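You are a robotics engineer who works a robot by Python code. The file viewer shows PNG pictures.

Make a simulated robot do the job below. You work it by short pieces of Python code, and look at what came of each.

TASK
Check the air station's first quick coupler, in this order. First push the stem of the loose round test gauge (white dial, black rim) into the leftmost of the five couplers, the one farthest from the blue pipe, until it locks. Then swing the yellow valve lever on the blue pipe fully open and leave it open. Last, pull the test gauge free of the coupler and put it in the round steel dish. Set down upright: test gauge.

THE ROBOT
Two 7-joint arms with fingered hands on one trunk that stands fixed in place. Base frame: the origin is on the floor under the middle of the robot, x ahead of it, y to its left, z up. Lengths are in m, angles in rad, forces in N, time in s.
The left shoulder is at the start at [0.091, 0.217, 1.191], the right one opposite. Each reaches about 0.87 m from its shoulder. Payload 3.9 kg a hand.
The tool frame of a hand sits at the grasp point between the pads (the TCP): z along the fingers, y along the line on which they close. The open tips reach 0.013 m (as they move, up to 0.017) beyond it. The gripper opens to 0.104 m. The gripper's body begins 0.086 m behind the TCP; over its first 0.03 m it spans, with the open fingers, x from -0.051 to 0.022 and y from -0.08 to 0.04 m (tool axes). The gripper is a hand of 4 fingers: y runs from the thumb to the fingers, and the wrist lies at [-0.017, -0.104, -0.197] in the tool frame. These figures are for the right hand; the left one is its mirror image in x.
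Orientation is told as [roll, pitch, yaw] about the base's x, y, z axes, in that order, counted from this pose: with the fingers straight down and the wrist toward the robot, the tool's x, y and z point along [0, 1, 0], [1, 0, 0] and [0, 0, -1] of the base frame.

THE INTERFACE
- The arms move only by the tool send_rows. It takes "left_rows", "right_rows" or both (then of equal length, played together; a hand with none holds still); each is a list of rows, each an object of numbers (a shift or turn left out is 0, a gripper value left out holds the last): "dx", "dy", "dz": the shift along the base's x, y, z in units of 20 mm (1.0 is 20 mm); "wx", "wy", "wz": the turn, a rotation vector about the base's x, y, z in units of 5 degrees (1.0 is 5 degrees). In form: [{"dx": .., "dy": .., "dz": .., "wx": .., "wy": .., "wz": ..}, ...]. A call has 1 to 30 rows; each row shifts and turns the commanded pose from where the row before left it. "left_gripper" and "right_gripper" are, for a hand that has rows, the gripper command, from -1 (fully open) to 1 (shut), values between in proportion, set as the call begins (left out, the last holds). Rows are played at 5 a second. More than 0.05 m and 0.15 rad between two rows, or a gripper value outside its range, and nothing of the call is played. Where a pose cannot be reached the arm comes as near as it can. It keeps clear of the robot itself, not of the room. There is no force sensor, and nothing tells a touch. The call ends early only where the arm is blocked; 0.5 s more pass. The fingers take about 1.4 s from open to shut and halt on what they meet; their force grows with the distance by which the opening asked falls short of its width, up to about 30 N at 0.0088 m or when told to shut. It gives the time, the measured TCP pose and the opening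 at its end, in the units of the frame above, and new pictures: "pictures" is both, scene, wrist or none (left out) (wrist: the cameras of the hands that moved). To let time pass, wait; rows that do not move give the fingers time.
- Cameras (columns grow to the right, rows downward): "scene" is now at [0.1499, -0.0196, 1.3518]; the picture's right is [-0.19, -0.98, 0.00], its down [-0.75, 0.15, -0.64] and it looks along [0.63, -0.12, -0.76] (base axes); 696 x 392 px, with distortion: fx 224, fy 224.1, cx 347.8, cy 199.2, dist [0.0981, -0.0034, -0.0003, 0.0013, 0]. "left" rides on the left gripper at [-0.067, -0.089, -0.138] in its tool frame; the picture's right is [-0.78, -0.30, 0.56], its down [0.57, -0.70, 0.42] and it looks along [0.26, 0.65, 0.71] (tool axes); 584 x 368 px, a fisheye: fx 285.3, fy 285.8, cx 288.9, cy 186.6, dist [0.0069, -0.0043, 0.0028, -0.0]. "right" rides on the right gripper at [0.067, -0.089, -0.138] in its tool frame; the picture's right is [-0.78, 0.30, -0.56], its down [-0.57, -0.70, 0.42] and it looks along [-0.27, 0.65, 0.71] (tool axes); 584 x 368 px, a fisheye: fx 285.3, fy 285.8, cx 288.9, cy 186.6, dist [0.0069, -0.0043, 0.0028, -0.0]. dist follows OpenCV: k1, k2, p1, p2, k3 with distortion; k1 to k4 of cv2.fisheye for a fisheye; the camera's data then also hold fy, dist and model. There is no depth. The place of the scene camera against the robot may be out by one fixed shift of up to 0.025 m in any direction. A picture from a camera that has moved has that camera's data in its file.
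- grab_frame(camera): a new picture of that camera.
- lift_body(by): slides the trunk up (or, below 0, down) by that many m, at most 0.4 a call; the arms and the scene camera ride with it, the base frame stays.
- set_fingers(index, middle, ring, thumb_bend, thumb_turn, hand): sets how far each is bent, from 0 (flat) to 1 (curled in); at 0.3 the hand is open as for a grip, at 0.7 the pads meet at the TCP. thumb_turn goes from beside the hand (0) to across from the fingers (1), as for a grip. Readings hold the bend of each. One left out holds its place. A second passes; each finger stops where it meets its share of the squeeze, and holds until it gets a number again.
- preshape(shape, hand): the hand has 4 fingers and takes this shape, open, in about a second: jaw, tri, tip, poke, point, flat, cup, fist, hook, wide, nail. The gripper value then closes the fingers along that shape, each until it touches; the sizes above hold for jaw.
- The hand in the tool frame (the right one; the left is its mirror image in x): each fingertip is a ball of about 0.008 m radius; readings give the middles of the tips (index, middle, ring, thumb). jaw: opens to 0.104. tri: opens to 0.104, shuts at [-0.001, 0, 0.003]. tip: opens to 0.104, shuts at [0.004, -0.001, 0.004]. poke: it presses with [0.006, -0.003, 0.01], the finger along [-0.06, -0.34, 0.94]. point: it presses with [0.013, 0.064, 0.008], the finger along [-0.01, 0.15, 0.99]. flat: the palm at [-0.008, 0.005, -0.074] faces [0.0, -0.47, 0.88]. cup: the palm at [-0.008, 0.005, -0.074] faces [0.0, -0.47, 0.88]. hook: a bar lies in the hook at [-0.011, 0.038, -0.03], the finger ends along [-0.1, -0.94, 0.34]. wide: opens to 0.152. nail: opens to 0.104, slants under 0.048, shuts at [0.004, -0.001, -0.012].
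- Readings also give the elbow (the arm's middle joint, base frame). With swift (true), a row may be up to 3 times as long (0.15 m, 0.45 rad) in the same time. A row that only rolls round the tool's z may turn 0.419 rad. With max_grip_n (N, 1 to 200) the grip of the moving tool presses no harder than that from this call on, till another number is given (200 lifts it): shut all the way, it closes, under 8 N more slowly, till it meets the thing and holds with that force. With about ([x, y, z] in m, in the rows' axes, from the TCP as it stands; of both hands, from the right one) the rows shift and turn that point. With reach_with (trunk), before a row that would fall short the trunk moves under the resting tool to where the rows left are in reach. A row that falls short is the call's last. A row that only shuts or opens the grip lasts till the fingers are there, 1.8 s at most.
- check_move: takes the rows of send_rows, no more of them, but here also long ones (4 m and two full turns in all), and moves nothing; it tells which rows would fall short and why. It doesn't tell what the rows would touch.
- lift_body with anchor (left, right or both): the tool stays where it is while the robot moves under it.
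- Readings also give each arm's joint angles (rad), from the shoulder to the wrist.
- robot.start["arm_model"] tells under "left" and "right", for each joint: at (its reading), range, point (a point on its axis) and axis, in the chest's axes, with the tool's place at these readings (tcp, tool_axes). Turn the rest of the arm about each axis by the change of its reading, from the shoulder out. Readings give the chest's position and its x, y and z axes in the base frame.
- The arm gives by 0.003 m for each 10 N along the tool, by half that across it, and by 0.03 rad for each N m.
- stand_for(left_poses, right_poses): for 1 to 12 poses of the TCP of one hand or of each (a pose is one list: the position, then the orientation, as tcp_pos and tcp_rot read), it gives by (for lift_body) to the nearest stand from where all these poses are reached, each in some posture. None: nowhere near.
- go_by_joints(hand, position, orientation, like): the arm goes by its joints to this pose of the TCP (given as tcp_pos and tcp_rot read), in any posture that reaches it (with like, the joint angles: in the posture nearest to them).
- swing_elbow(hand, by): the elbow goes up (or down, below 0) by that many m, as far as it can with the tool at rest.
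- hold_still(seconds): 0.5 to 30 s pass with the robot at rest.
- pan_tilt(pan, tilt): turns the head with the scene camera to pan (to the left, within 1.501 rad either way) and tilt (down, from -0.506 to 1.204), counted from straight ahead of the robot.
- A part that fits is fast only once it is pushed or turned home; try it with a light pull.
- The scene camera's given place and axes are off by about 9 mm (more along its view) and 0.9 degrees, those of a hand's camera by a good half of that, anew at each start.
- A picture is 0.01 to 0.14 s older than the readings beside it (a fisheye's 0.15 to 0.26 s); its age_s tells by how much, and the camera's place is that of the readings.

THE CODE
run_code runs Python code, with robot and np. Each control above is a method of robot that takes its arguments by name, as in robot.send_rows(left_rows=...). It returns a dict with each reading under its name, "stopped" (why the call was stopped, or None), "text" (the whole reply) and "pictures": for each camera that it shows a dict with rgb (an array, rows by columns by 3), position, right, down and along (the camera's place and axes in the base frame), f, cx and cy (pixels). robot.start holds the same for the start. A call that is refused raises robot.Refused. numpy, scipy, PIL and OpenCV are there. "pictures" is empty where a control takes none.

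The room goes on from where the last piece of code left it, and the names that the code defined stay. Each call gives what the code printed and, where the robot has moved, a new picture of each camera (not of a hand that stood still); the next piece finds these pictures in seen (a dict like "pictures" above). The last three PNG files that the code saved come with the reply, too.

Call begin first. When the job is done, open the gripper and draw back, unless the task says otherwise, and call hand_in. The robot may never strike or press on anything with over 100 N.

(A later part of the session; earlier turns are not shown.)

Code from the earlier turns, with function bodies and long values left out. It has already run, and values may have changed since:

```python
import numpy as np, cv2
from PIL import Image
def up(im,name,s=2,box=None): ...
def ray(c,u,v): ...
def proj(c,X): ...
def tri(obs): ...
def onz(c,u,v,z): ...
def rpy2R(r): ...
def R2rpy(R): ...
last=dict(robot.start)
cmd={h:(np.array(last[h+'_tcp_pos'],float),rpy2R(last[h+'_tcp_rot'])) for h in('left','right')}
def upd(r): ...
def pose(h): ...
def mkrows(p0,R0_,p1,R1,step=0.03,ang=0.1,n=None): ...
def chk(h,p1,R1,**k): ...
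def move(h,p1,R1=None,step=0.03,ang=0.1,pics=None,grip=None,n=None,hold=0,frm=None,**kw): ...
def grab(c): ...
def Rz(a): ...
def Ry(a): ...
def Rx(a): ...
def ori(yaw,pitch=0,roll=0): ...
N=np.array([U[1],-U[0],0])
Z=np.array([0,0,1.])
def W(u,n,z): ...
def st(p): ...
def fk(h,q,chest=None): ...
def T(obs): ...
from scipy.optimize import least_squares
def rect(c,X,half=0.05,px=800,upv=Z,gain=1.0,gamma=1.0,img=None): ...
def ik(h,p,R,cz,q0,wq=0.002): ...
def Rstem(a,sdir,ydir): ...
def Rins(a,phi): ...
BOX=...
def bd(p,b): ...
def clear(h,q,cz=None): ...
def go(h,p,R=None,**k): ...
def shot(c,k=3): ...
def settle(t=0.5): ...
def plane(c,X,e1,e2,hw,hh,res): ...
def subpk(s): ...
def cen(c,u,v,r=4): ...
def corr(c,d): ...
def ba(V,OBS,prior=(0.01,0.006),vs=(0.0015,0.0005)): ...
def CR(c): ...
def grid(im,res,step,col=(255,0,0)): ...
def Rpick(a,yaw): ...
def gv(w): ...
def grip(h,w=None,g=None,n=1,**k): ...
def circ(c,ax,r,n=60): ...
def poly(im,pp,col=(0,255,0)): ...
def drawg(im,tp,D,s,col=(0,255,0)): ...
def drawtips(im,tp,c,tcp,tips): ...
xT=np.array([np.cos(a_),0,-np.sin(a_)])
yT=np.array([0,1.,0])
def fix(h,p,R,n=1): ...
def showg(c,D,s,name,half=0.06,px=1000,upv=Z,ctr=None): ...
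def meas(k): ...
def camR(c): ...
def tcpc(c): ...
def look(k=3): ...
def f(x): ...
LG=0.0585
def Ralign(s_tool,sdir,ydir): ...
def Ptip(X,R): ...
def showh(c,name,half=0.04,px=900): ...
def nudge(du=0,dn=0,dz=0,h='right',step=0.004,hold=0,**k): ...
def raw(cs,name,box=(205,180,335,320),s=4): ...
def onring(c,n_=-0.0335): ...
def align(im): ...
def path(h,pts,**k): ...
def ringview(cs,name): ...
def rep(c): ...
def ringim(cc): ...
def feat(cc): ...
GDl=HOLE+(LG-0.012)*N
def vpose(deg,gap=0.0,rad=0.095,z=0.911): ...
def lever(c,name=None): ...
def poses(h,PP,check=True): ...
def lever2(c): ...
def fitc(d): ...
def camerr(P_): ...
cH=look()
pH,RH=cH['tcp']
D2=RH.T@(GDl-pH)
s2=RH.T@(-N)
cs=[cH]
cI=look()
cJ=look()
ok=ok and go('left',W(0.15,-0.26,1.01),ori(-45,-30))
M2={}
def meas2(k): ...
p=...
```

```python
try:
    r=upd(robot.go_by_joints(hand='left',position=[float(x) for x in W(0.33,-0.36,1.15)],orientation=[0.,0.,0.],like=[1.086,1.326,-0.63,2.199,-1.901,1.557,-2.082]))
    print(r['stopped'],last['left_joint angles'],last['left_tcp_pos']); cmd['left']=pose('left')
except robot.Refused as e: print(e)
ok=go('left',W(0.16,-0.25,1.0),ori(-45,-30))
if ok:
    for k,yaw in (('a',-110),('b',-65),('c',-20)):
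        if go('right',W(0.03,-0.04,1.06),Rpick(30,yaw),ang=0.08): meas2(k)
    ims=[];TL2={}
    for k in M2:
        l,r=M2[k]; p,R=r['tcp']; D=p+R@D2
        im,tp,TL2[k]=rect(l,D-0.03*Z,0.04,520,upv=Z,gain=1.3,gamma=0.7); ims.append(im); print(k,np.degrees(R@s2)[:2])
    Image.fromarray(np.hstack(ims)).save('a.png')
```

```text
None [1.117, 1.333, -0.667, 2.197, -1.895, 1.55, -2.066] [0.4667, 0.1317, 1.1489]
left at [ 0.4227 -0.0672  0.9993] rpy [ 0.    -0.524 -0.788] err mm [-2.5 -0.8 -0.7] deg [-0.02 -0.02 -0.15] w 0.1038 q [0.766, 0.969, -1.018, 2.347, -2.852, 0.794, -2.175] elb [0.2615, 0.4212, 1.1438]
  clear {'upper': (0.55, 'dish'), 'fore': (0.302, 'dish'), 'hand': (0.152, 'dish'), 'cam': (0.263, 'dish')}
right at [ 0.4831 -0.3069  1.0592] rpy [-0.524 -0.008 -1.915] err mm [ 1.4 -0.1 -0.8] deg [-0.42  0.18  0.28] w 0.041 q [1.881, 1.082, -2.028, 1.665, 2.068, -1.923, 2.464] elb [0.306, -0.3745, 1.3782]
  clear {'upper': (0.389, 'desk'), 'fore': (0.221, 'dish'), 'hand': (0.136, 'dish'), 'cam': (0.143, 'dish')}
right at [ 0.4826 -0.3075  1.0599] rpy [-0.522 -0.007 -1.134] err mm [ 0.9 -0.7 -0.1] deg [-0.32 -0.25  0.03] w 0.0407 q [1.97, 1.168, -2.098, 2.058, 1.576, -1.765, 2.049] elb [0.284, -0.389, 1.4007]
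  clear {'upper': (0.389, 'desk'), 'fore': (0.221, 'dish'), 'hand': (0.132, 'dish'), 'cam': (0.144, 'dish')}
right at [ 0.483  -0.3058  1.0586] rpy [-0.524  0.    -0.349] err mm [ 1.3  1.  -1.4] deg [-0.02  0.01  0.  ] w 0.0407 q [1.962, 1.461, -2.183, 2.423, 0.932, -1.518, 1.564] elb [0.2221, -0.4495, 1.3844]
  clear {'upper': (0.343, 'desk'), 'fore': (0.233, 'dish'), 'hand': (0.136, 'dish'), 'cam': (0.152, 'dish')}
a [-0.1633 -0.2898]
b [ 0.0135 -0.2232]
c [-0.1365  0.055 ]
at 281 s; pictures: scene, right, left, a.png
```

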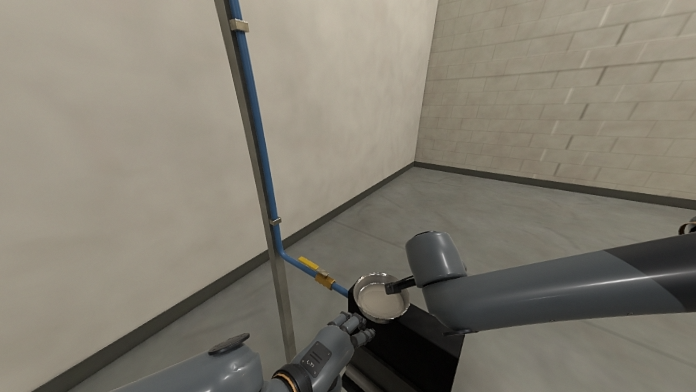

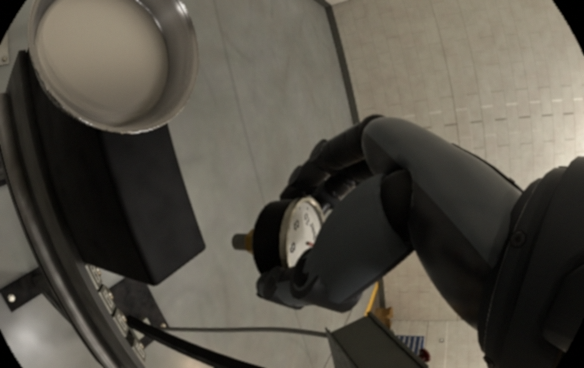

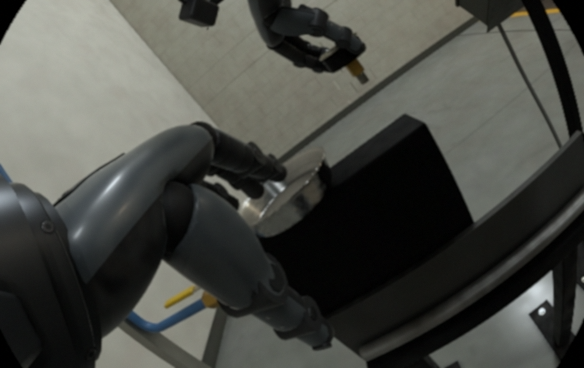

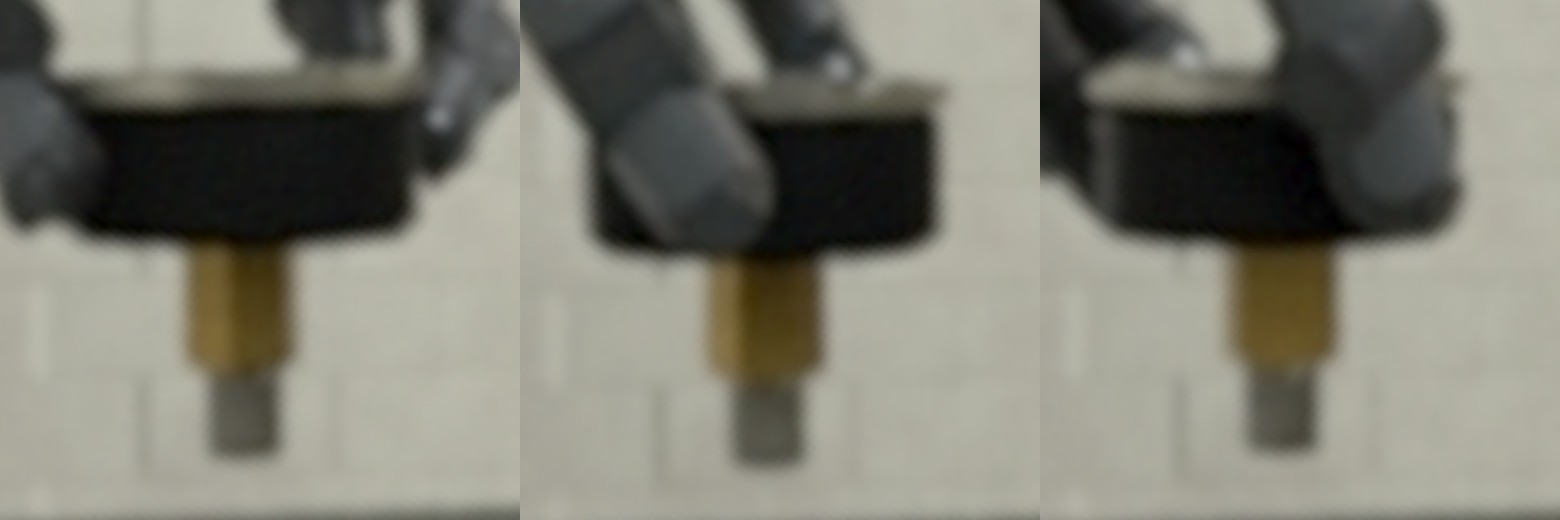

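```python
nr_=[];bs=[]
for k in M2:
    l,r=M2[k]; p,R=r['tcp']; D=p+R@D2
    im,tp,ti=rect(l,D-0.03*Z,0.04,520,upv=Z); g=im[...,2].astype(float)
    rows=[y for y in list(range(275,345))+list(range(392,432))]; xs=[]
    for y in rows:
        s_=g[y,165:325]; bg=(s_[:12].mean()+s_[-12:].mean())/2; s2_=s_; lo_=s_.min()
        ins=np.where(s_<(bg+np.median(s_[s_<(bg+lo_)/2]))/2)[0]; xs.append(165+(ins[0]+ins[-1])/2)
    kf=np.polyfit(rows,xs,1); print(k,'lean deg',np.degrees(np.arctan(kf[0])))
    n3=np.cross(ray(l,*ti(np.polyval(kf,100),100))[1],ray(l,*ti(np.polyval(kf,450),450))[1]); n3/=np.linalg.norm(n3); nr_.append(R.T@n3)
nr_=np.array(nr_)
def f(x):
    s=s2+x[0]*xT+x[1]*yT; s=s/np.linalg.norm(s)
    return np.r_[(nr_@s+x[2])/np.radians(0.5),x[:2]/np.radians(1.5),x[2]/np.radians(0.4)]
so=least_squares(f,[0,0,0]); print(np.degrees(so.x),so.fun)
s3=s2+so.x[0]*xT+so.x[1]*yT; s3/=np.linalg.norm(s3)
p,R=M2['c'][1]['tcp']; D3=D2-0.009*(s3-s2); showg(M2['c'][1],p+R@D3,R@s3,'a.png',half=0.04,px=700,ctr=p+R@(D3+0.03*s3))
tip3=D3+LG*s3
go('left',W(0.42,-0.36,1.08),ori(-10,0))
yw=np.radians(-25); RD=Ralign(s3,-Z,np.array([np.cos(yw),np.sin(yw),0]))
SP=W(0.1955,-0.052,0.0)
def Pdown(z): return SP+z*Z-RD@tip3
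go('right',Pdown(1.02),RD,step=0.02)
```

```text
a lean deg 2.202723380057888
b lean deg 0.747041858870617
c lean deg -0.32510853295704745
[-0.3689  1.5429 -0.1021] [ 0.5289 -0.2827  0.0727 -0.2459  1.0286 -0.2551]
left at [0.5334 0.194  1.0821] rpy [-0.005  0.    -0.175] err mm [ 2.2 -1.2  2.1] deg [-0.28  0.05 -0.03] w 0.1038 q [0.993, 1.494, -0.85, 2.012, -1.845, 1.08, -2.463] elb [0.2054, 0.4843, 1.2842]
  clear {'upper': (0.57, 'dish'), 'fore': (0.413, 'dish'), 'hand': (0.3, 'dish'), 'cam': (0.336, 'dish')}
right at [ 0.5903 -0.1793  1.0707] rpy [-0.514  0.019 -0.43 ] err mm [-0.4 -0.9  1.1] deg [-0.11 -0.35  0.36] w 0.0408 q [1.901, 0.88, -1.939, 1.873, 1.288, -1.567, 1.593] elb [0.3331, -0.3215, 1.3843]
  clear {'upper': (0.392, 'dish'), 'fore': (0.24, 'dish'), 'hand': (0.131, 'dish'), 'cam': (0.166, 'dish')}
at 286 s; pictures: scene, right, left, a.png
```

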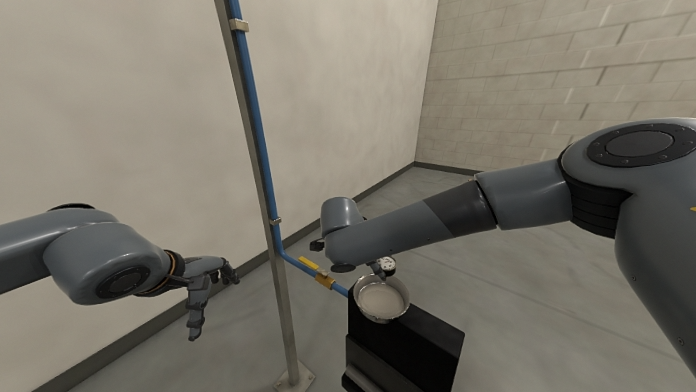

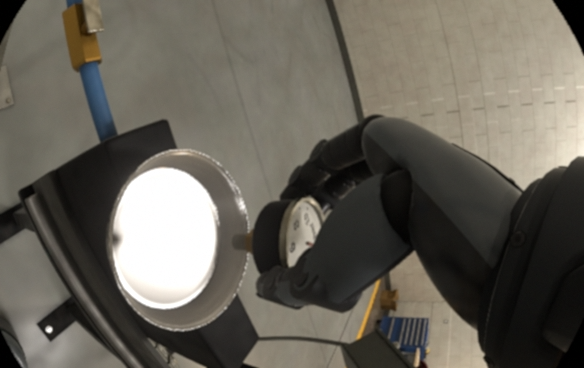

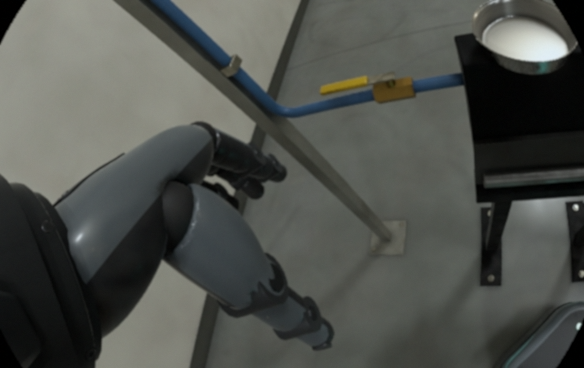

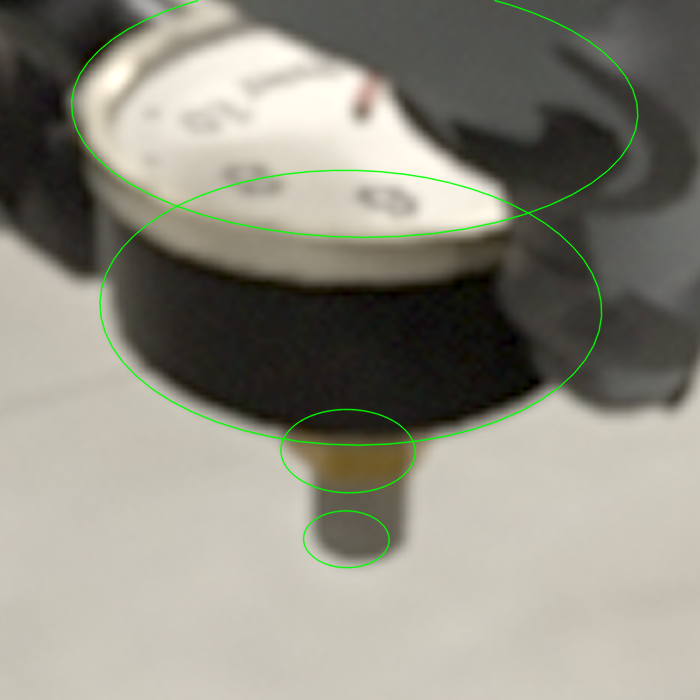

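```python
s3=s2-np.radians(0.3)*xT+np.radians(1.1)*yT; s3/=np.linalg.norm(s3); D3=D2-0.0007*yT; tip3=D3+LG*s3
RD=Ralign(s3,-Z,np.array([np.cos(yw),np.sin(yw),0]))
go('right',Pdown(0.985),RD,step=0.01)
go('right',Pdown(0.96),RD,step=0.005)
def dishview(c,px=700,half=0.035):
    p,R=c['tcp']; tp_=p+R@tip3
    im,tp,ti=rect(c,tp_-0.008*Z,half,px,gain=1.1,gamma=0.8)
    for z in (0.93,0.935,0.94,0.945,0.95):
        q=tp(np.array([tp_[0],tp_[1],2*z-tp_[2]]))[0]; cv2.line(im,(int(q[0])+70,int(q[1])),(int(q[0])+110,int(q[1])),(255,0,0),1); cv2.putText(im,str(z),(int(q[0])+115,int(q[1])+4),0,0.45,(255,0,0),1)
    poly(im,tp(circ(tp_,Z,0.0054))); print('tip',st(tp_),'lean',np.degrees(R@s3)[:2]); return im
c=look(); Image.fromarray(dishview(c,900,0.05)).save('a.png')
```

```text
right at [ 0.5907 -0.1782  1.0351] rpy [-0.512  0.017 -0.44 ] err mm [-0.5  0.4  0.6] deg [ 0.2  -0.13 -0.21] w 0.0406 q [1.838, 0.841, -1.958, 1.85, 1.244, -1.543, 1.642] elb [0.3477, -0.3193, 1.3637]
  clear {'upper': (0.375, 'dish'), 'fore': (0.205, 'dish'), 'hand': (0.096, 'dish'), 'cam': (0.132, 'dish')}
right at [ 0.5914 -0.1771  1.0082] rpy [-0.512  0.017 -0.44 ] err mm [ 0.2  1.5 -1.3] deg [ 0.2  -0.13 -0.21] w 0.0406 q [1.813, 0.81, -1.991, 1.831, 1.223, -1.51, 1.676] elb [0.3519, -0.3096, 1.3549]
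  clear {'upper': (0.362, 'dish'), 'fore': (0.179, 'dish'), 'hand': (0.069, 'dish'), 'cam': (0.106, 'dish')}
tip [ 0.1962 -0.0531  0.9605] lean [0.1189 0.1319]
at 289 s; pictures: scene, right, a.png
```

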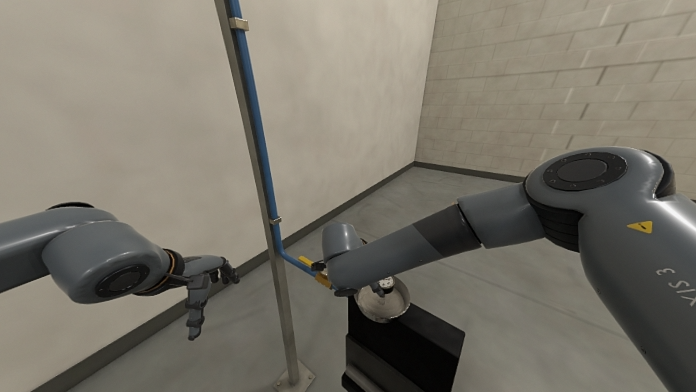

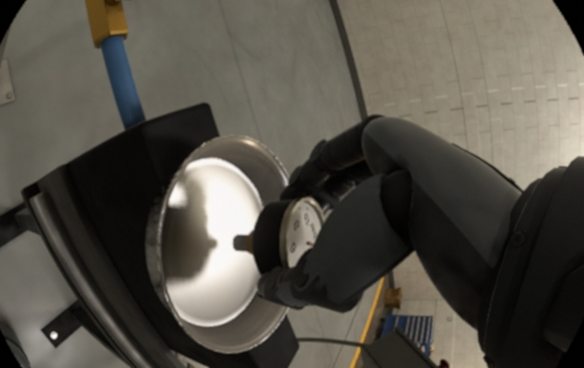

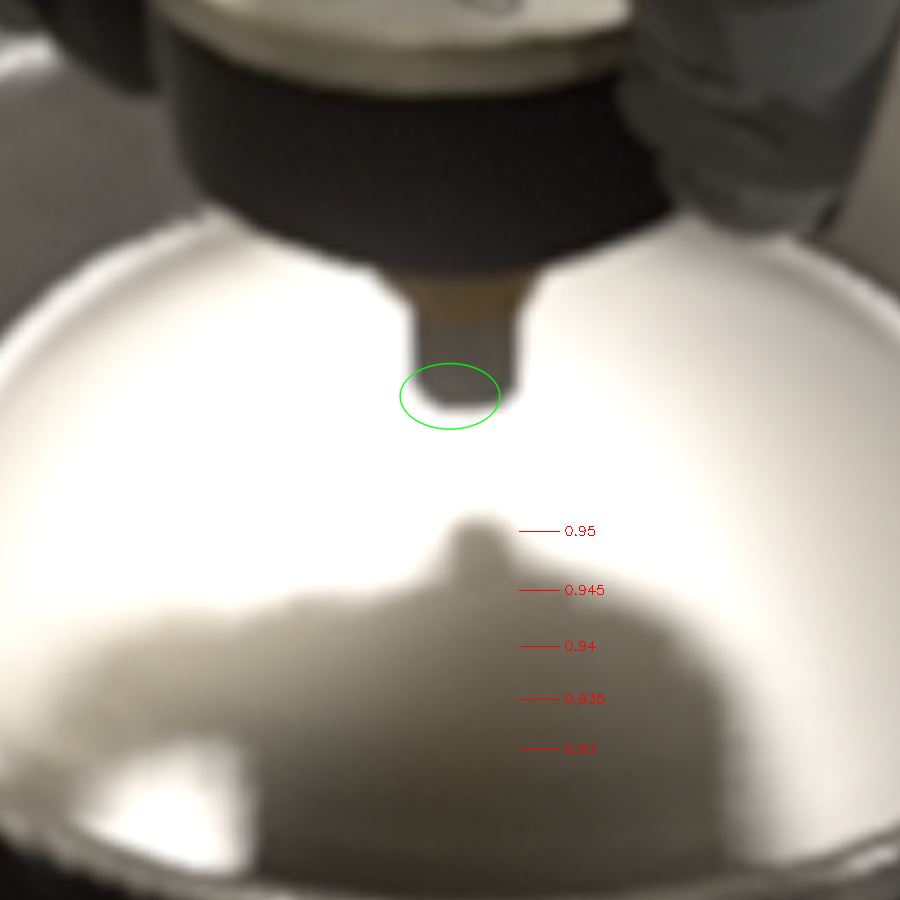

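```python
cK=c
go('right',Pdown(0.953),RD,step=0.002)
c=look(); Image.fromarray(dishview(c,700,0.035)).save('a.png'); raw([cH,M2['c'][1],c],'b.png'); print(last['right_width'],last['right_fingertips'])
```

```text
right at [ 0.5934 -0.1773  1.0027] rpy [-0.512  0.017 -0.44 ] err mm [2.2 1.3 0.2] deg [ 0.2  -0.13 -0.21] w 0.0408 q [1.799, 0.799, -1.995, 1.82, 1.215, -1.503, 1.681] elb [0.3552, -0.3113, 1.351]
  clear {'upper': (0.358, 'dish'), 'fore': (0.171, 'dish'), 'hand': (0.061, 'dish'), 'cam': (0.099, 'dish')}
tip [ 0.1975 -0.052   0.9519] lean [0.1163 0.2111]
0.0408 [[0.0096, 0.0304, 0.0048], [-0.0114, 0.0312, 0.0039], [-0.0303, -0.0038, -0.0636], [0.0008, -0.0321, 0.0026]]
at 291 s; pictures: scene, right, a.png, b.png
```

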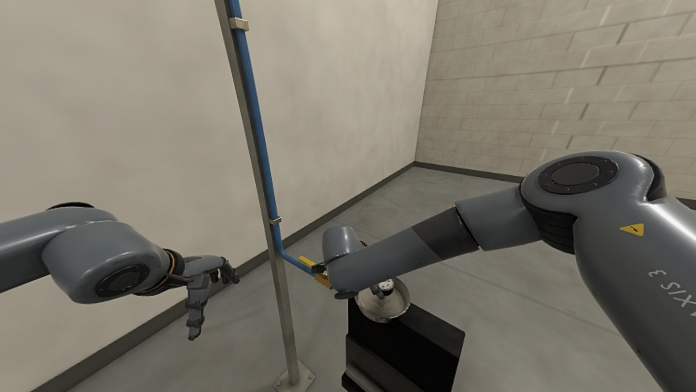

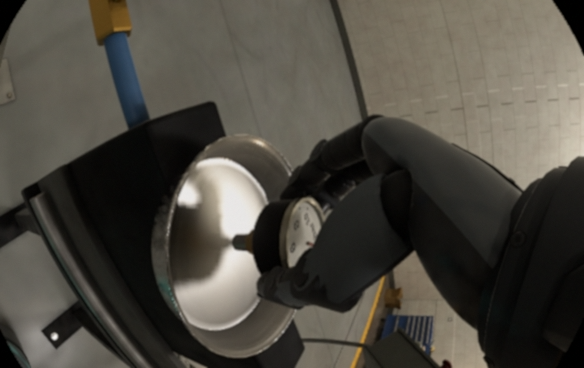

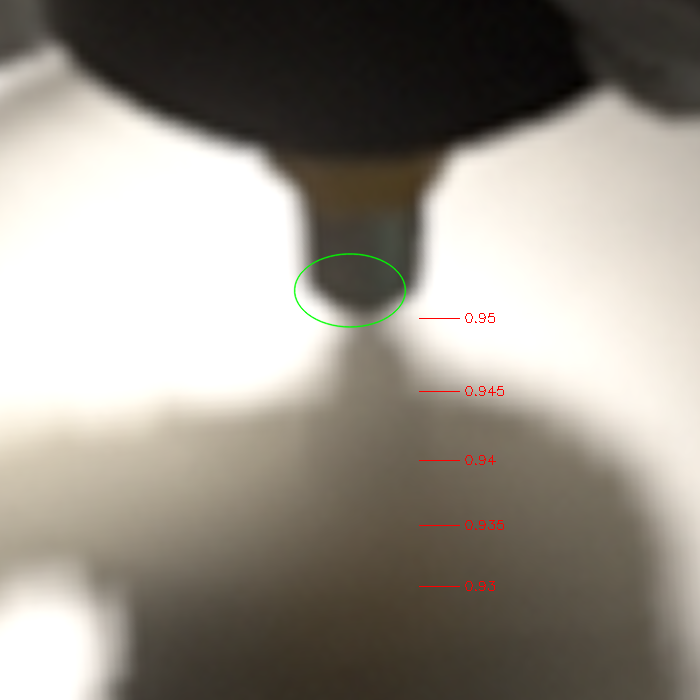

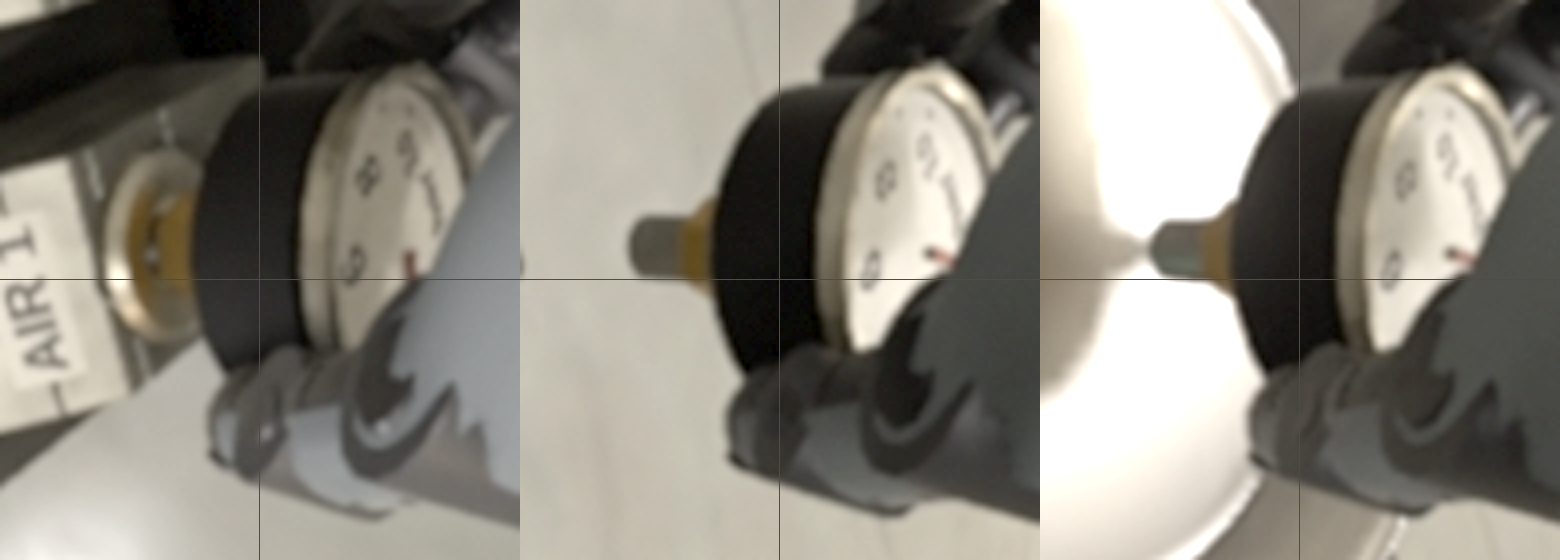

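```python
lat=0.82*yT+0.57*xT
s3=s3-np.radians(0.9)*lat; s3/=np.linalg.norm(s3); tip3=D3+LG*s3
RD=Ralign(s3,-Z,np.array([np.cos(yw),np.sin(yw),0]))
move('right',Pdown(0.953),RD)
def shift(a,b,box):
    x0,y0,x1,y1=box; f_=lambda c:cv2.resize(c['rgb'].astype(np.float32).mean(2),None,fx=3,fy=3,interpolation=cv2.INTER_CUBIC)
    A,B=f_(a),f_(b); t=A[y0*3:y1*3,x0*3:x1*3]; s=cv2.matchTemplate(B[(y0-10)*3:(y1+10)*3,(x0-14)*3:(x1+14)*3],t,cv2.TM_CCOEFF_NORMED)
    x,y,sc=subpk(s); return round(x/3-14,2),round(y/3-10,2)
cr=look(); cs=[cr]
for z in (0.952,0.951,0.950,0.949,0.948):
    path('right',[Pdown(z)]*2); c=look(); cs.append(c)
    print(z,'tip z',round((c['tcp'][0]+c['tcp'][1]@tip3)[2],4),'rim',shift(cr,c,(185,125,260,160)),'box',shift(cr,c,(275,335,310,356)),'gauge',shift(cr,c,(262,205,312,262)))
Image.fromarray(np.hstack([dishview(k,480,0.025) for k in cs[-5::2]])).save('a.png')
```

```text
right at [ 0.5925 -0.1781  1.0028] rpy [-0.507  0.003 -0.438] err mm [1.2 0.5 0.2] deg [-0.03 -0.09 -0.1 ] w 0.0407 q [1.801, 0.805, -2.0, 1.831, 1.199, -1.503, 1.696] elb [0.3514, -0.3112, 1.354]
0.952 tip z 0.9515 rim (np.float64(2.57), np.float64(-0.47)) box (np.float64(1.65), np.float64(0.17)) gauge (np.float64(0.01), np.float64(-0.07))
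0.951 tip z 0.9515 rim (np.float64(2.51), np.float64(-0.46)) box (np.float64(1.74), np.float64(0.16)) gauge (np.float64(-0.37), np.float64(-0.33))
0.95 tip z 0.9511 rim (np.float64(2.85), np.float64(-0.33)) box (np.float64(2.33), np.float64(0.4)) gauge (np.float64(-0.23), np.float64(-0.22))
0.949 tip z 0.9496 rim (np.float64(4.15), np.float64(0.16)) box (np.float64(3.34), np.float64(0.77)) gauge (np.float64(-0.03), np.float64(-0.35))
0.948 tip z 0.9494 rim (np.float64(4.19), np.float64(0.54)) box (np.float64(3.69), np.float64(1.01)) gauge (np.float64(0.34), np.float64(-0.19))
tip [ 0.1969 -0.0522  0.9515] lean [ 0.0205 -0.0376]
tip [ 0.1971 -0.052   0.9511] lean [ 0.0219 -0.0403]
tip [ 0.1975 -0.0519  0.9494] lean [ 0.0635 -0.1668]
at 299 s; pictures: scene, right, a.png
```

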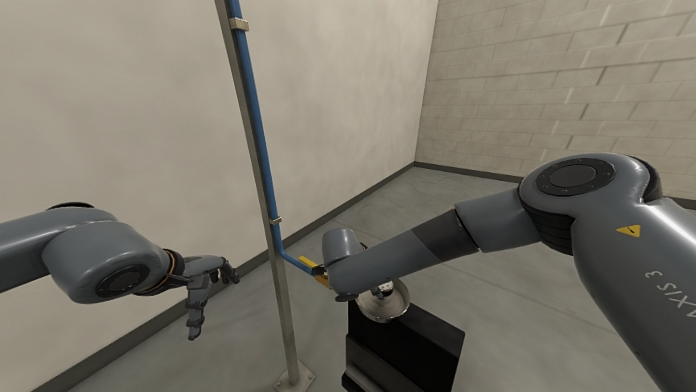

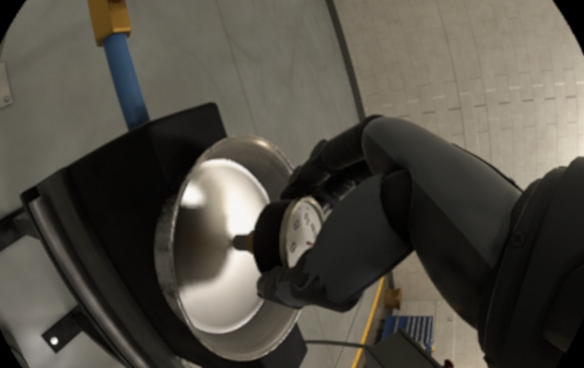

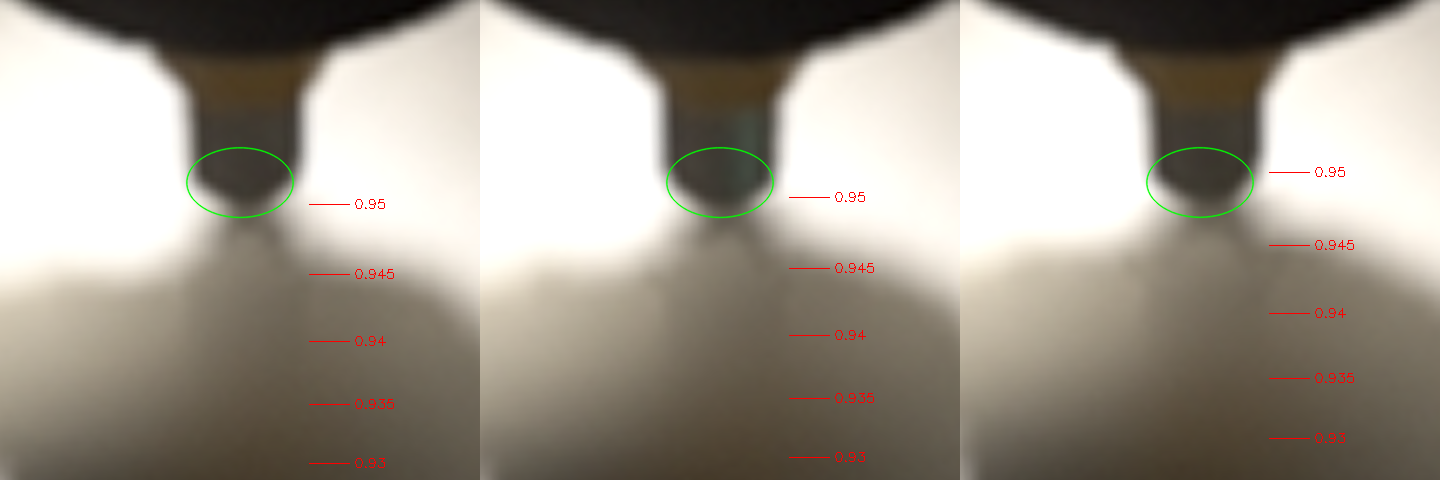

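```python
for z in (0.947,0.946,0.945):
    path('right',[Pdown(z)]*2); c=look(); cs.append(c)
    print(z,'tip z',round((c['tcp'][0]+c['tcp'][1]@tip3)[2],4),'rim',shift(cr,c,(185,125,260,160)),'box',shift(cr,c,(275,335,310,356)),'gauge',shift(cr,c,(262,205,312,262)),last['right_fingertips'][3])
Image.fromarray(np.hstack([dishview(k,480,0.025) for k in cs[-3:]])).save('a.png')
```

```text
0.947 tip z 0.9494 rim (np.float64(4.29), np.float64(0.58)) box (np.float64(3.84), np.float64(0.93)) gauge (np.float64(0.27), np.float64(-0.16)) [-0.0001, -0.0321, 0.0032]
0.946 tip z 0.9492 rim (np.float64(4.12), np.float64(0.51)) box (np.float64(3.8), np.float64(1.34)) gauge (np.float64(1.06), np.float64(-0.05)) [-0.0001, -0.0321, 0.0032]
0.945 tip z 0.9493 rim (np.float64(4.27), np.float64(0.62)) box (np.float64(3.83), np.float64(1.2)) gauge (np.float64(0.69), np.float64(-0.34)) [-0.0001, -0.0321, 0.0032]
tip [ 0.1975 -0.052   0.9494] lean [ 0.0598 -0.1595]
tip [ 0.1975 -0.0517  0.9492] lean [ 0.1317 -0.1576]
tip [ 0.1975 -0.0519  0.9493] lean [ 0.1599 -0.1834]
at 303 s; pictures: scene, a.png
```

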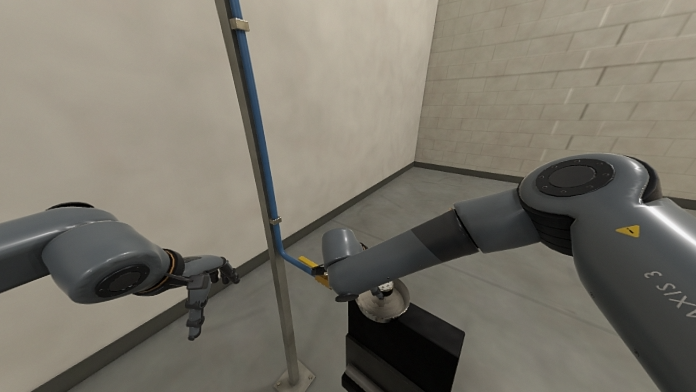

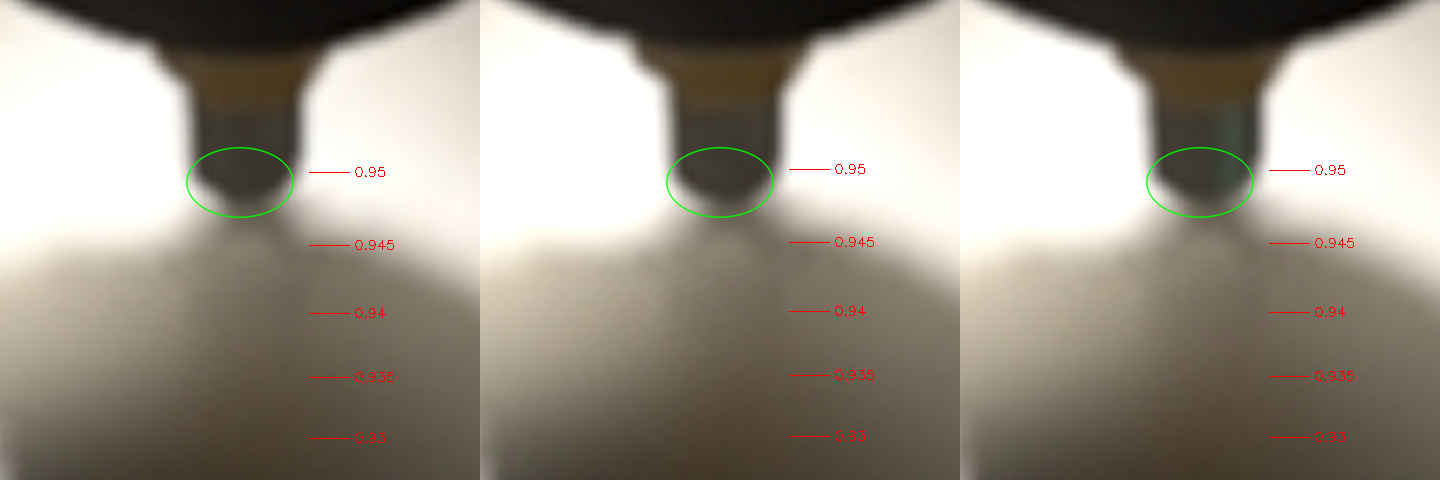

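```python
path('right',[Pdown(0.9465),Pdown(0.948),Pdown(0.9485)]); c=look(); cs2=[c]
def st2(c): print('rim',shift(cr,c,(185,125,260,160)),'gauge',shift(cr,c,(262,205,305,262)),'stem',shift(cr,c,(228,232,254,254)),last['right_width'],last['right_fingertips'])
st2(c)
for F in (15,7,3):
    grip('right',g=1,n=3,max_grip_n=F); c=look(); st2(c)
cs2.append(c); raw([cr]+cs2,'a.png')
```

```text
rim (np.float64(3.04), np.float64(-0.32)) gauge (np.float64(-0.09), np.float64(-0.8)) stem (np.float64(0.42), np.float64(-0.84)) 0.0408 [[0.0102, 0.0308, 0.0049], [-0.0109, 0.0309, 0.0037], [-0.0303, -0.0038, -0.0636], [0.0006, -0.0319, 0.0029]]
w 0.045 [0.52, 0.52, 1.0, 0.54, 1.0] [[0.0102, 0.0308, 0.0049], [-0.0111, 0.0318, 0.0038], [-0.0304, -0.0039, -0.0647], [0.0007, -0.0324, 0.0032]] None
rim (np.float64(2.59), np.float64(-0.49)) gauge (np.float64(-0.04), np.float64(-0.68)) stem (np.float64(0.38), np.float64(-0.62)) 0.0461 [[0.0102, 0.0308, 0.0049], [-0.0111, 0.0318, 0.0038], [-0.0304, -0.0039, -0.0647], [0.0007, -0.0324, 0.0032]]
w 0.0471 [0.52, 0.51, 1.0, 0.51, 1.0] [[0.0102, 0.0308, 0.0049], [-0.0104, 0.0322, 0.0049], [-0.0304, -0.0039, -0.0647], [0.0012, -0.0344, 0.0024]] None
rim (np.float64(3.18), np.float64(-1.19)) gauge (np.float64(-0.04), np.float64(-0.25)) stem (np.float64(0.1), np.float64(0.01)) 0.0469 [[0.0102, 0.0308, 0.0049], [-0.0113, 0.0327, 0.0036], [-0.0304, -0.0039, -0.0647], [0.0004, -0.0338, 0.0032]]
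w 0.0482 [0.52, 0.51, 1.0, 0.51, 1.0] [[0.0102, 0.0308, 0.0049], [-0.0113, 0.0327, 0.0036], [-0.0299, -0.0057, -0.0616], [-0.0001, -0.0359, 0.0032]] None
rim (np.float64(3.04), np.float64(-0.98)) gauge (np.float64(-0.01), np.float64(-0.11)) stem (np.float64(-0.02), np.float64(0.39)) 0.0487 [[0.0102, 0.0308, 0.0049], [-0.0113, 0.0327, 0.0036], [-0.0303, -0.006, -0.0597], [-0.0001, -0.0359, 0.0032]]
at 309 s; pictures: scene, right, a.png
```

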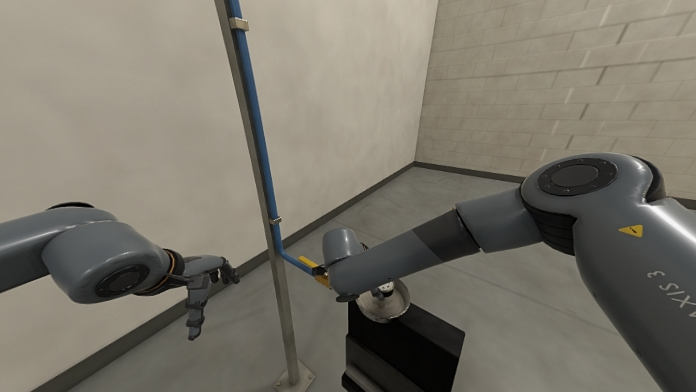

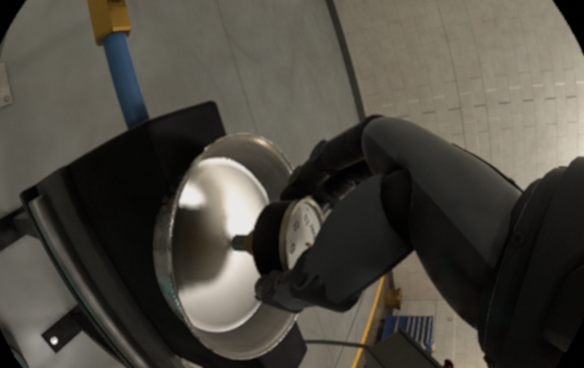

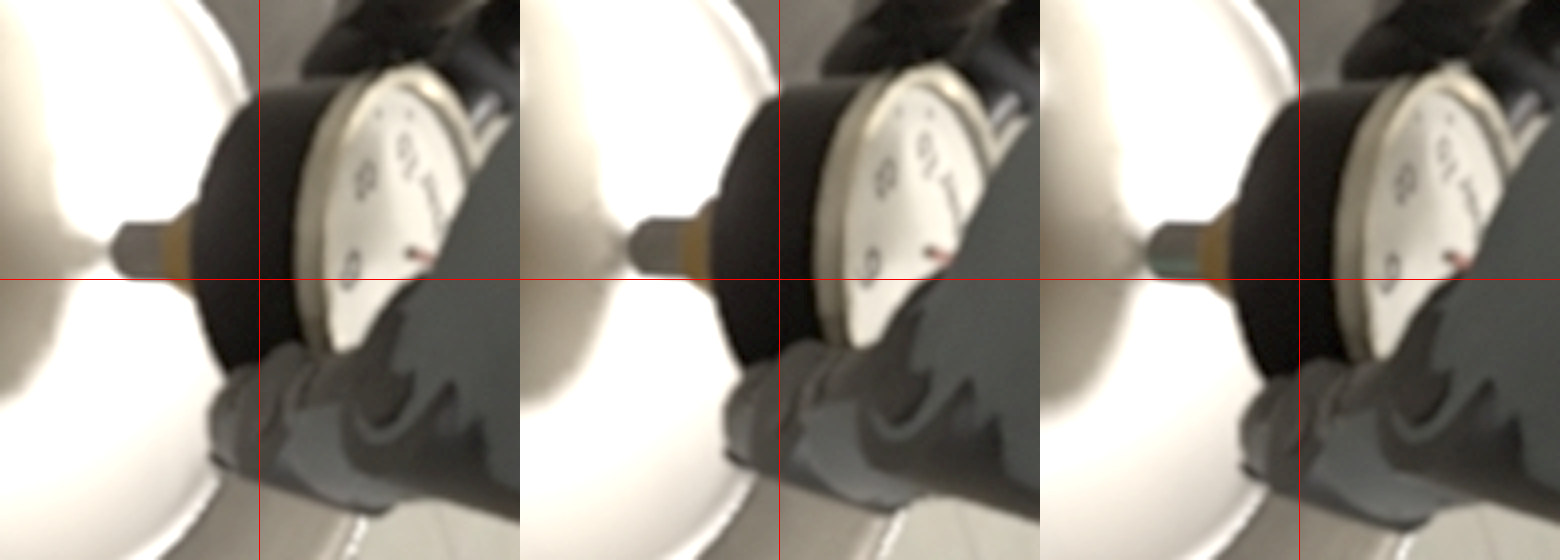

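```python
path('right',[Pdown(0.9477)]*2); c=look(); st2(c)
if shift(cr,c,(185,125,260,160))[0]<3.8:
    path('right',[Pdown(0.947)]*2); c=look(); st2(c)
grip('right',g=1,n=3,max_grip_n=1.5); cM=look(); st2(cM)
grip('right',0.056,n=5); settle(1.5); cN=look(); st2(cN)
raw([cM,cN],'a.png')
```

```text
rim (np.float64(3.68), np.float64(-1.05)) gauge (np.float64(1.05), np.float64(0.0)) stem (np.float64(0.58), np.float64(0.63)) 0.0489 [[0.0102, 0.0308, 0.0049], [-0.0113, 0.0327, 0.0036], [-0.0303, -0.006, -0.0597], [-0.0001, -0.0359, 0.0032]]
rim (np.float64(4.42), np.float64(-0.86)) gauge (np.float64(1.22), np.float64(-0.1)) stem (np.float64(0.75), np.float64(0.87)) 0.0489 [[0.0102, 0.0308, 0.0049], [-0.0113, 0.0327, 0.0036], [-0.0303, -0.006, -0.0597], [-0.0001, -0.0359, 0.0032]]
w 0.0496 [0.52, 0.51, 0.98, 0.5, 1.0] [[0.0102, 0.0308, 0.0049], [-0.0113, 0.0327, 0.0036], [-0.0304, -0.007, -0.0583], [-0.0001, -0.0359, 0.0032]] None
rim (np.float64(5.0), np.float64(-0.71)) gauge (np.float64(1.28), np.float64(0.18)) stem (np.float64(0.9), np.float64(0.98)) 0.0496 [[0.0102, 0.0308, 0.0049], [-0.0113, 0.0327, 0.0036], [-0.0299, -0.0076, -0.0568], [-0.0001, -0.0359, 0.0032]]
w 0.0557 [0.49, 0.48, 0.95, 0.48, 1.0] [[0.0092, 0.0363, 0.0039], [-0.0111, 0.0363, 0.0039], [-0.0301, -0.0073, -0.054], [0.0007, -0.0376, 0.0029]] None
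rim (np.float64(5.82), np.float64(-0.86)) gauge (np.float64(3.41), np.float64(-0.33)) stem (np.float64(2.23), np.float64(1.35)) 0.0557 [[0.0092, 0.0363, 0.0039], [-0.0111, 0.0363, 0.0039], [-0.0301, -0.0073, -0.054], [0.0007, -0.0376, 0.0029]]
at 317 s; pictures: scene, right, a.png
```

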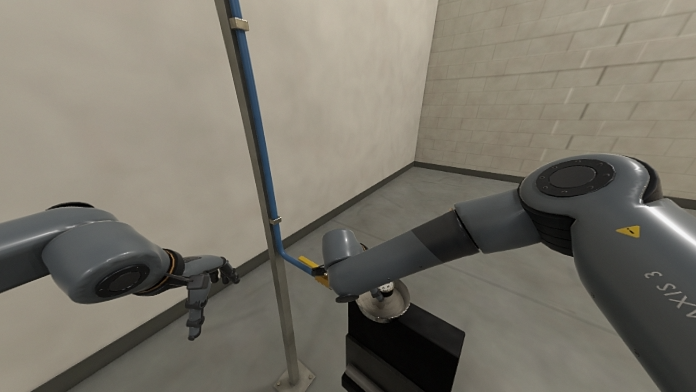

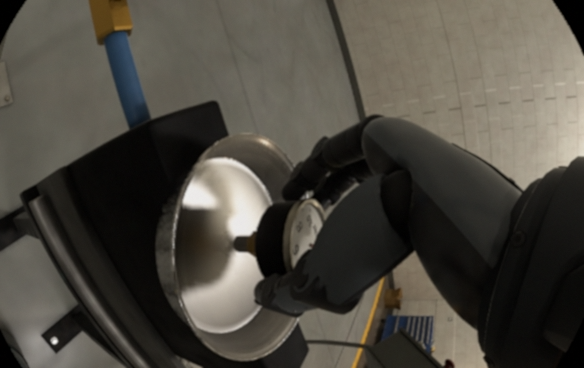

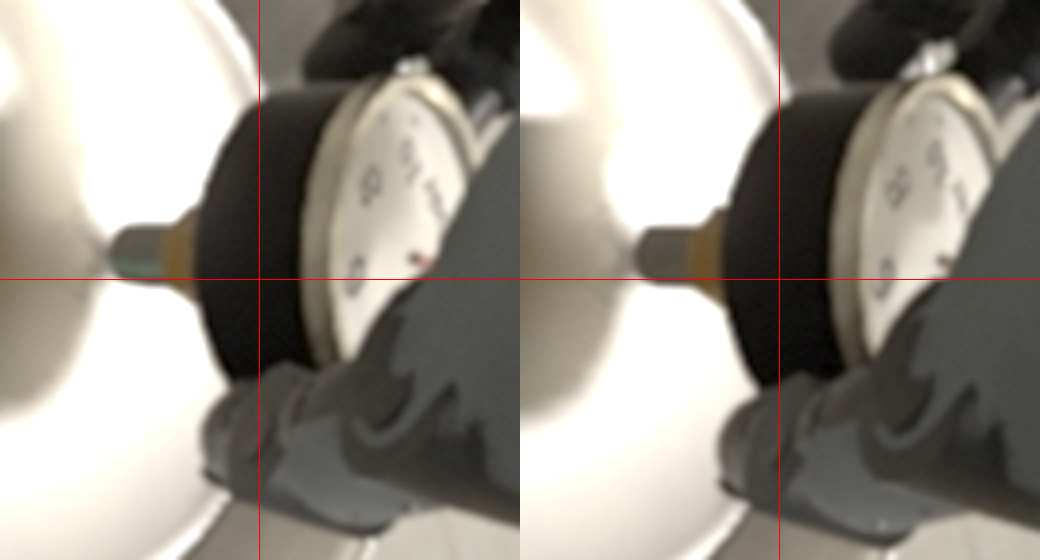

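```python
grip('right',0.064,n=5); settle(1.5); cO=look(); st2(cO)
g1=np.array(shift(cN,cO,(250,205,300,255))); print(g1)
if np.abs(g1).max()<2.5:
    grip('right',0.075,n=4); grip('right',0.09,n=4); settle(1.5)
cP=look(); print(shift(cN,cP,(250,205,300,255))); raw([cN,cO,cP],'a.png')
```

```text
w 0.0631 [0.46, 0.45, 0.95, 0.46, 1.0] [[0.0097, 0.039, 0.0036], [-0.011, 0.0402, 0.004], [-0.0301, -0.0073, -0.054], [0.0004, -0.0406, 0.0027]] None
rim (np.float64(5.83), np.float64(-0.85)) gauge (np.float64(3.4), np.float64(0.03)) stem (np.float64(2.2), np.float64(1.35)) 0.0631 [[0.0097, 0.039, 0.0036], [-0.011, 0.0402, 0.004], [-0.0301, -0.0073, -0.054], [0.0004, -0.0406, 0.0027]]
[-0.04 -0.03]
w 0.0751 [0.41, 0.41, 0.95, 0.41, 0.99] [[0.0113, 0.0449, 0.0034], [-0.0114, 0.0448, 0.0036], [-0.0301, -0.0073, -0.054], [0.0005, -0.0457, 0.0027]] None
w 0.0889 [0.36, 0.36, 0.95, 0.36, 0.99] [[0.0129, 0.0516, 0.0041], [-0.0109, 0.052, 0.0047], [-0.0301, -0.0073, -0.054], [-0.0007, -0.0533, 0.0032]] None
(np.float64(-0.04), np.float64(-0.08))
at 324 s; pictures: scene, right, a.png
```

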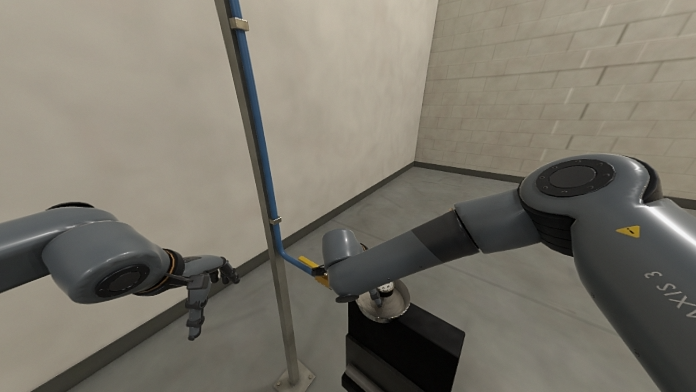

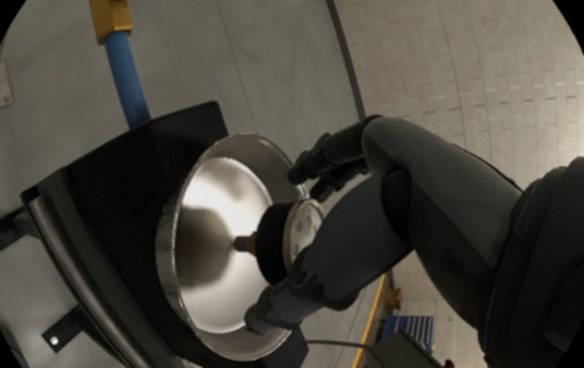

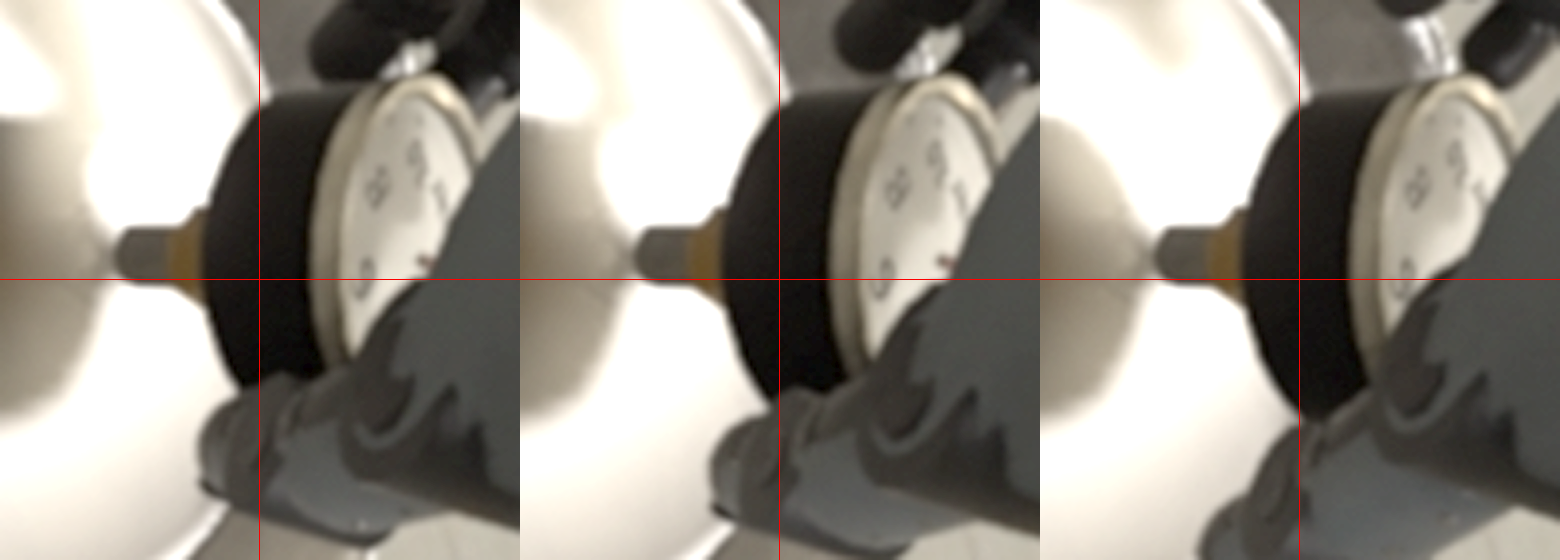

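```python
p=cmd['right'][0]
ok=go('right',p+0.05*Z,RD,step=0.006)
ok=ok and go('right',p+0.12*Z,RD,step=0.02)
cQ=look()
ok=ok and go('right',W(0.05,0.06,1.18),ori(-15,0),step=0.025)
upd(robot.preshape(shape='jaw',hand='right')); grip('right',g=-1,n=2,max_grip_n=200)
upd(robot.hold_still(seconds=3))
cZ=look(); lZ=shot('left'); r=upd(robot.pan_tilt(pan=-0.3,tilt=0.7)); sZ=shot('scene')
Gf=SP+0.98*Z
ims=[rect(k,Gf,0.1,520,gain=1.3,gamma=0.8)[0] for k in (cQ,lZ,sZ)]
Image.fromarray(np.hstack(ims)).save('a.png'); up(cZ['rgb'],'b.png',2); print(lever(cZ),lever2(cZ))
```

```text
right at [ 0.5914 -0.1773  1.047 ] rpy [-0.507  0.003 -0.438] err mm [0.1 1.3 0.4] deg [-0.03 -0.09 -0.1 ] w 0.0889 q [1.868, 0.855, -1.96, 1.862, 1.253, -1.548, 1.641] elb [0.3417, -0.3173, 1.3743]
  clear {'upper': (0.382, 'dish'), 'fore': (0.218, 'dish'), 'hand': (0.109, 'dish'), 'cam': (0.144, 'dish')}
right at [ 0.5919 -0.1786  1.1172] rpy [-0.507  0.003 -0.438] err mm [ 0.6 -0.   0.6] deg [-0.03 -0.09 -0.1 ] w 0.089 q [1.97, 0.916, -1.901, 1.874, 1.344, -1.618, 1.543] elb [0.323, -0.3252, 1.4039]
  clear {'upper': (0.407, 'dish'), 'fore': (0.286, 'dish'), 'hand': (0.178, 'dish'), 'cam': (0.211, 'dish')}
right at [ 0.5687 -0.3613  1.1801] rpy [-0.    -0.003 -0.268] err mm [2.1 2.1 0.1] deg [-0.05 -0.17 -0.36] w 0.089 q [1.955, 1.806, -1.85, 2.136, 1.332, -1.093, 1.059] elb [0.1354, -0.4866, 1.369]
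  clear {'upper': (0.329, 'desk'), 'fore': (0.334, 'desk'), 'hand': (0.258, 'dish'), 'cam': (0.321, 'dish')}
w 0.1031 [0.31, 0.3, 0.3, 0.3, 0.98] [[0.0119, 0.0565, 0.0026], [-0.0115, 0.0595, 0.0037], [-0.0354, 0.0604, 0.0006], [0.0003, -0.0601, 0.0007]] None
(np.float64(88.64680804622031), 30913) (np.float64(89.5), 160.4)
at 337 s; pictures: scene, right, a.png, b.png
```

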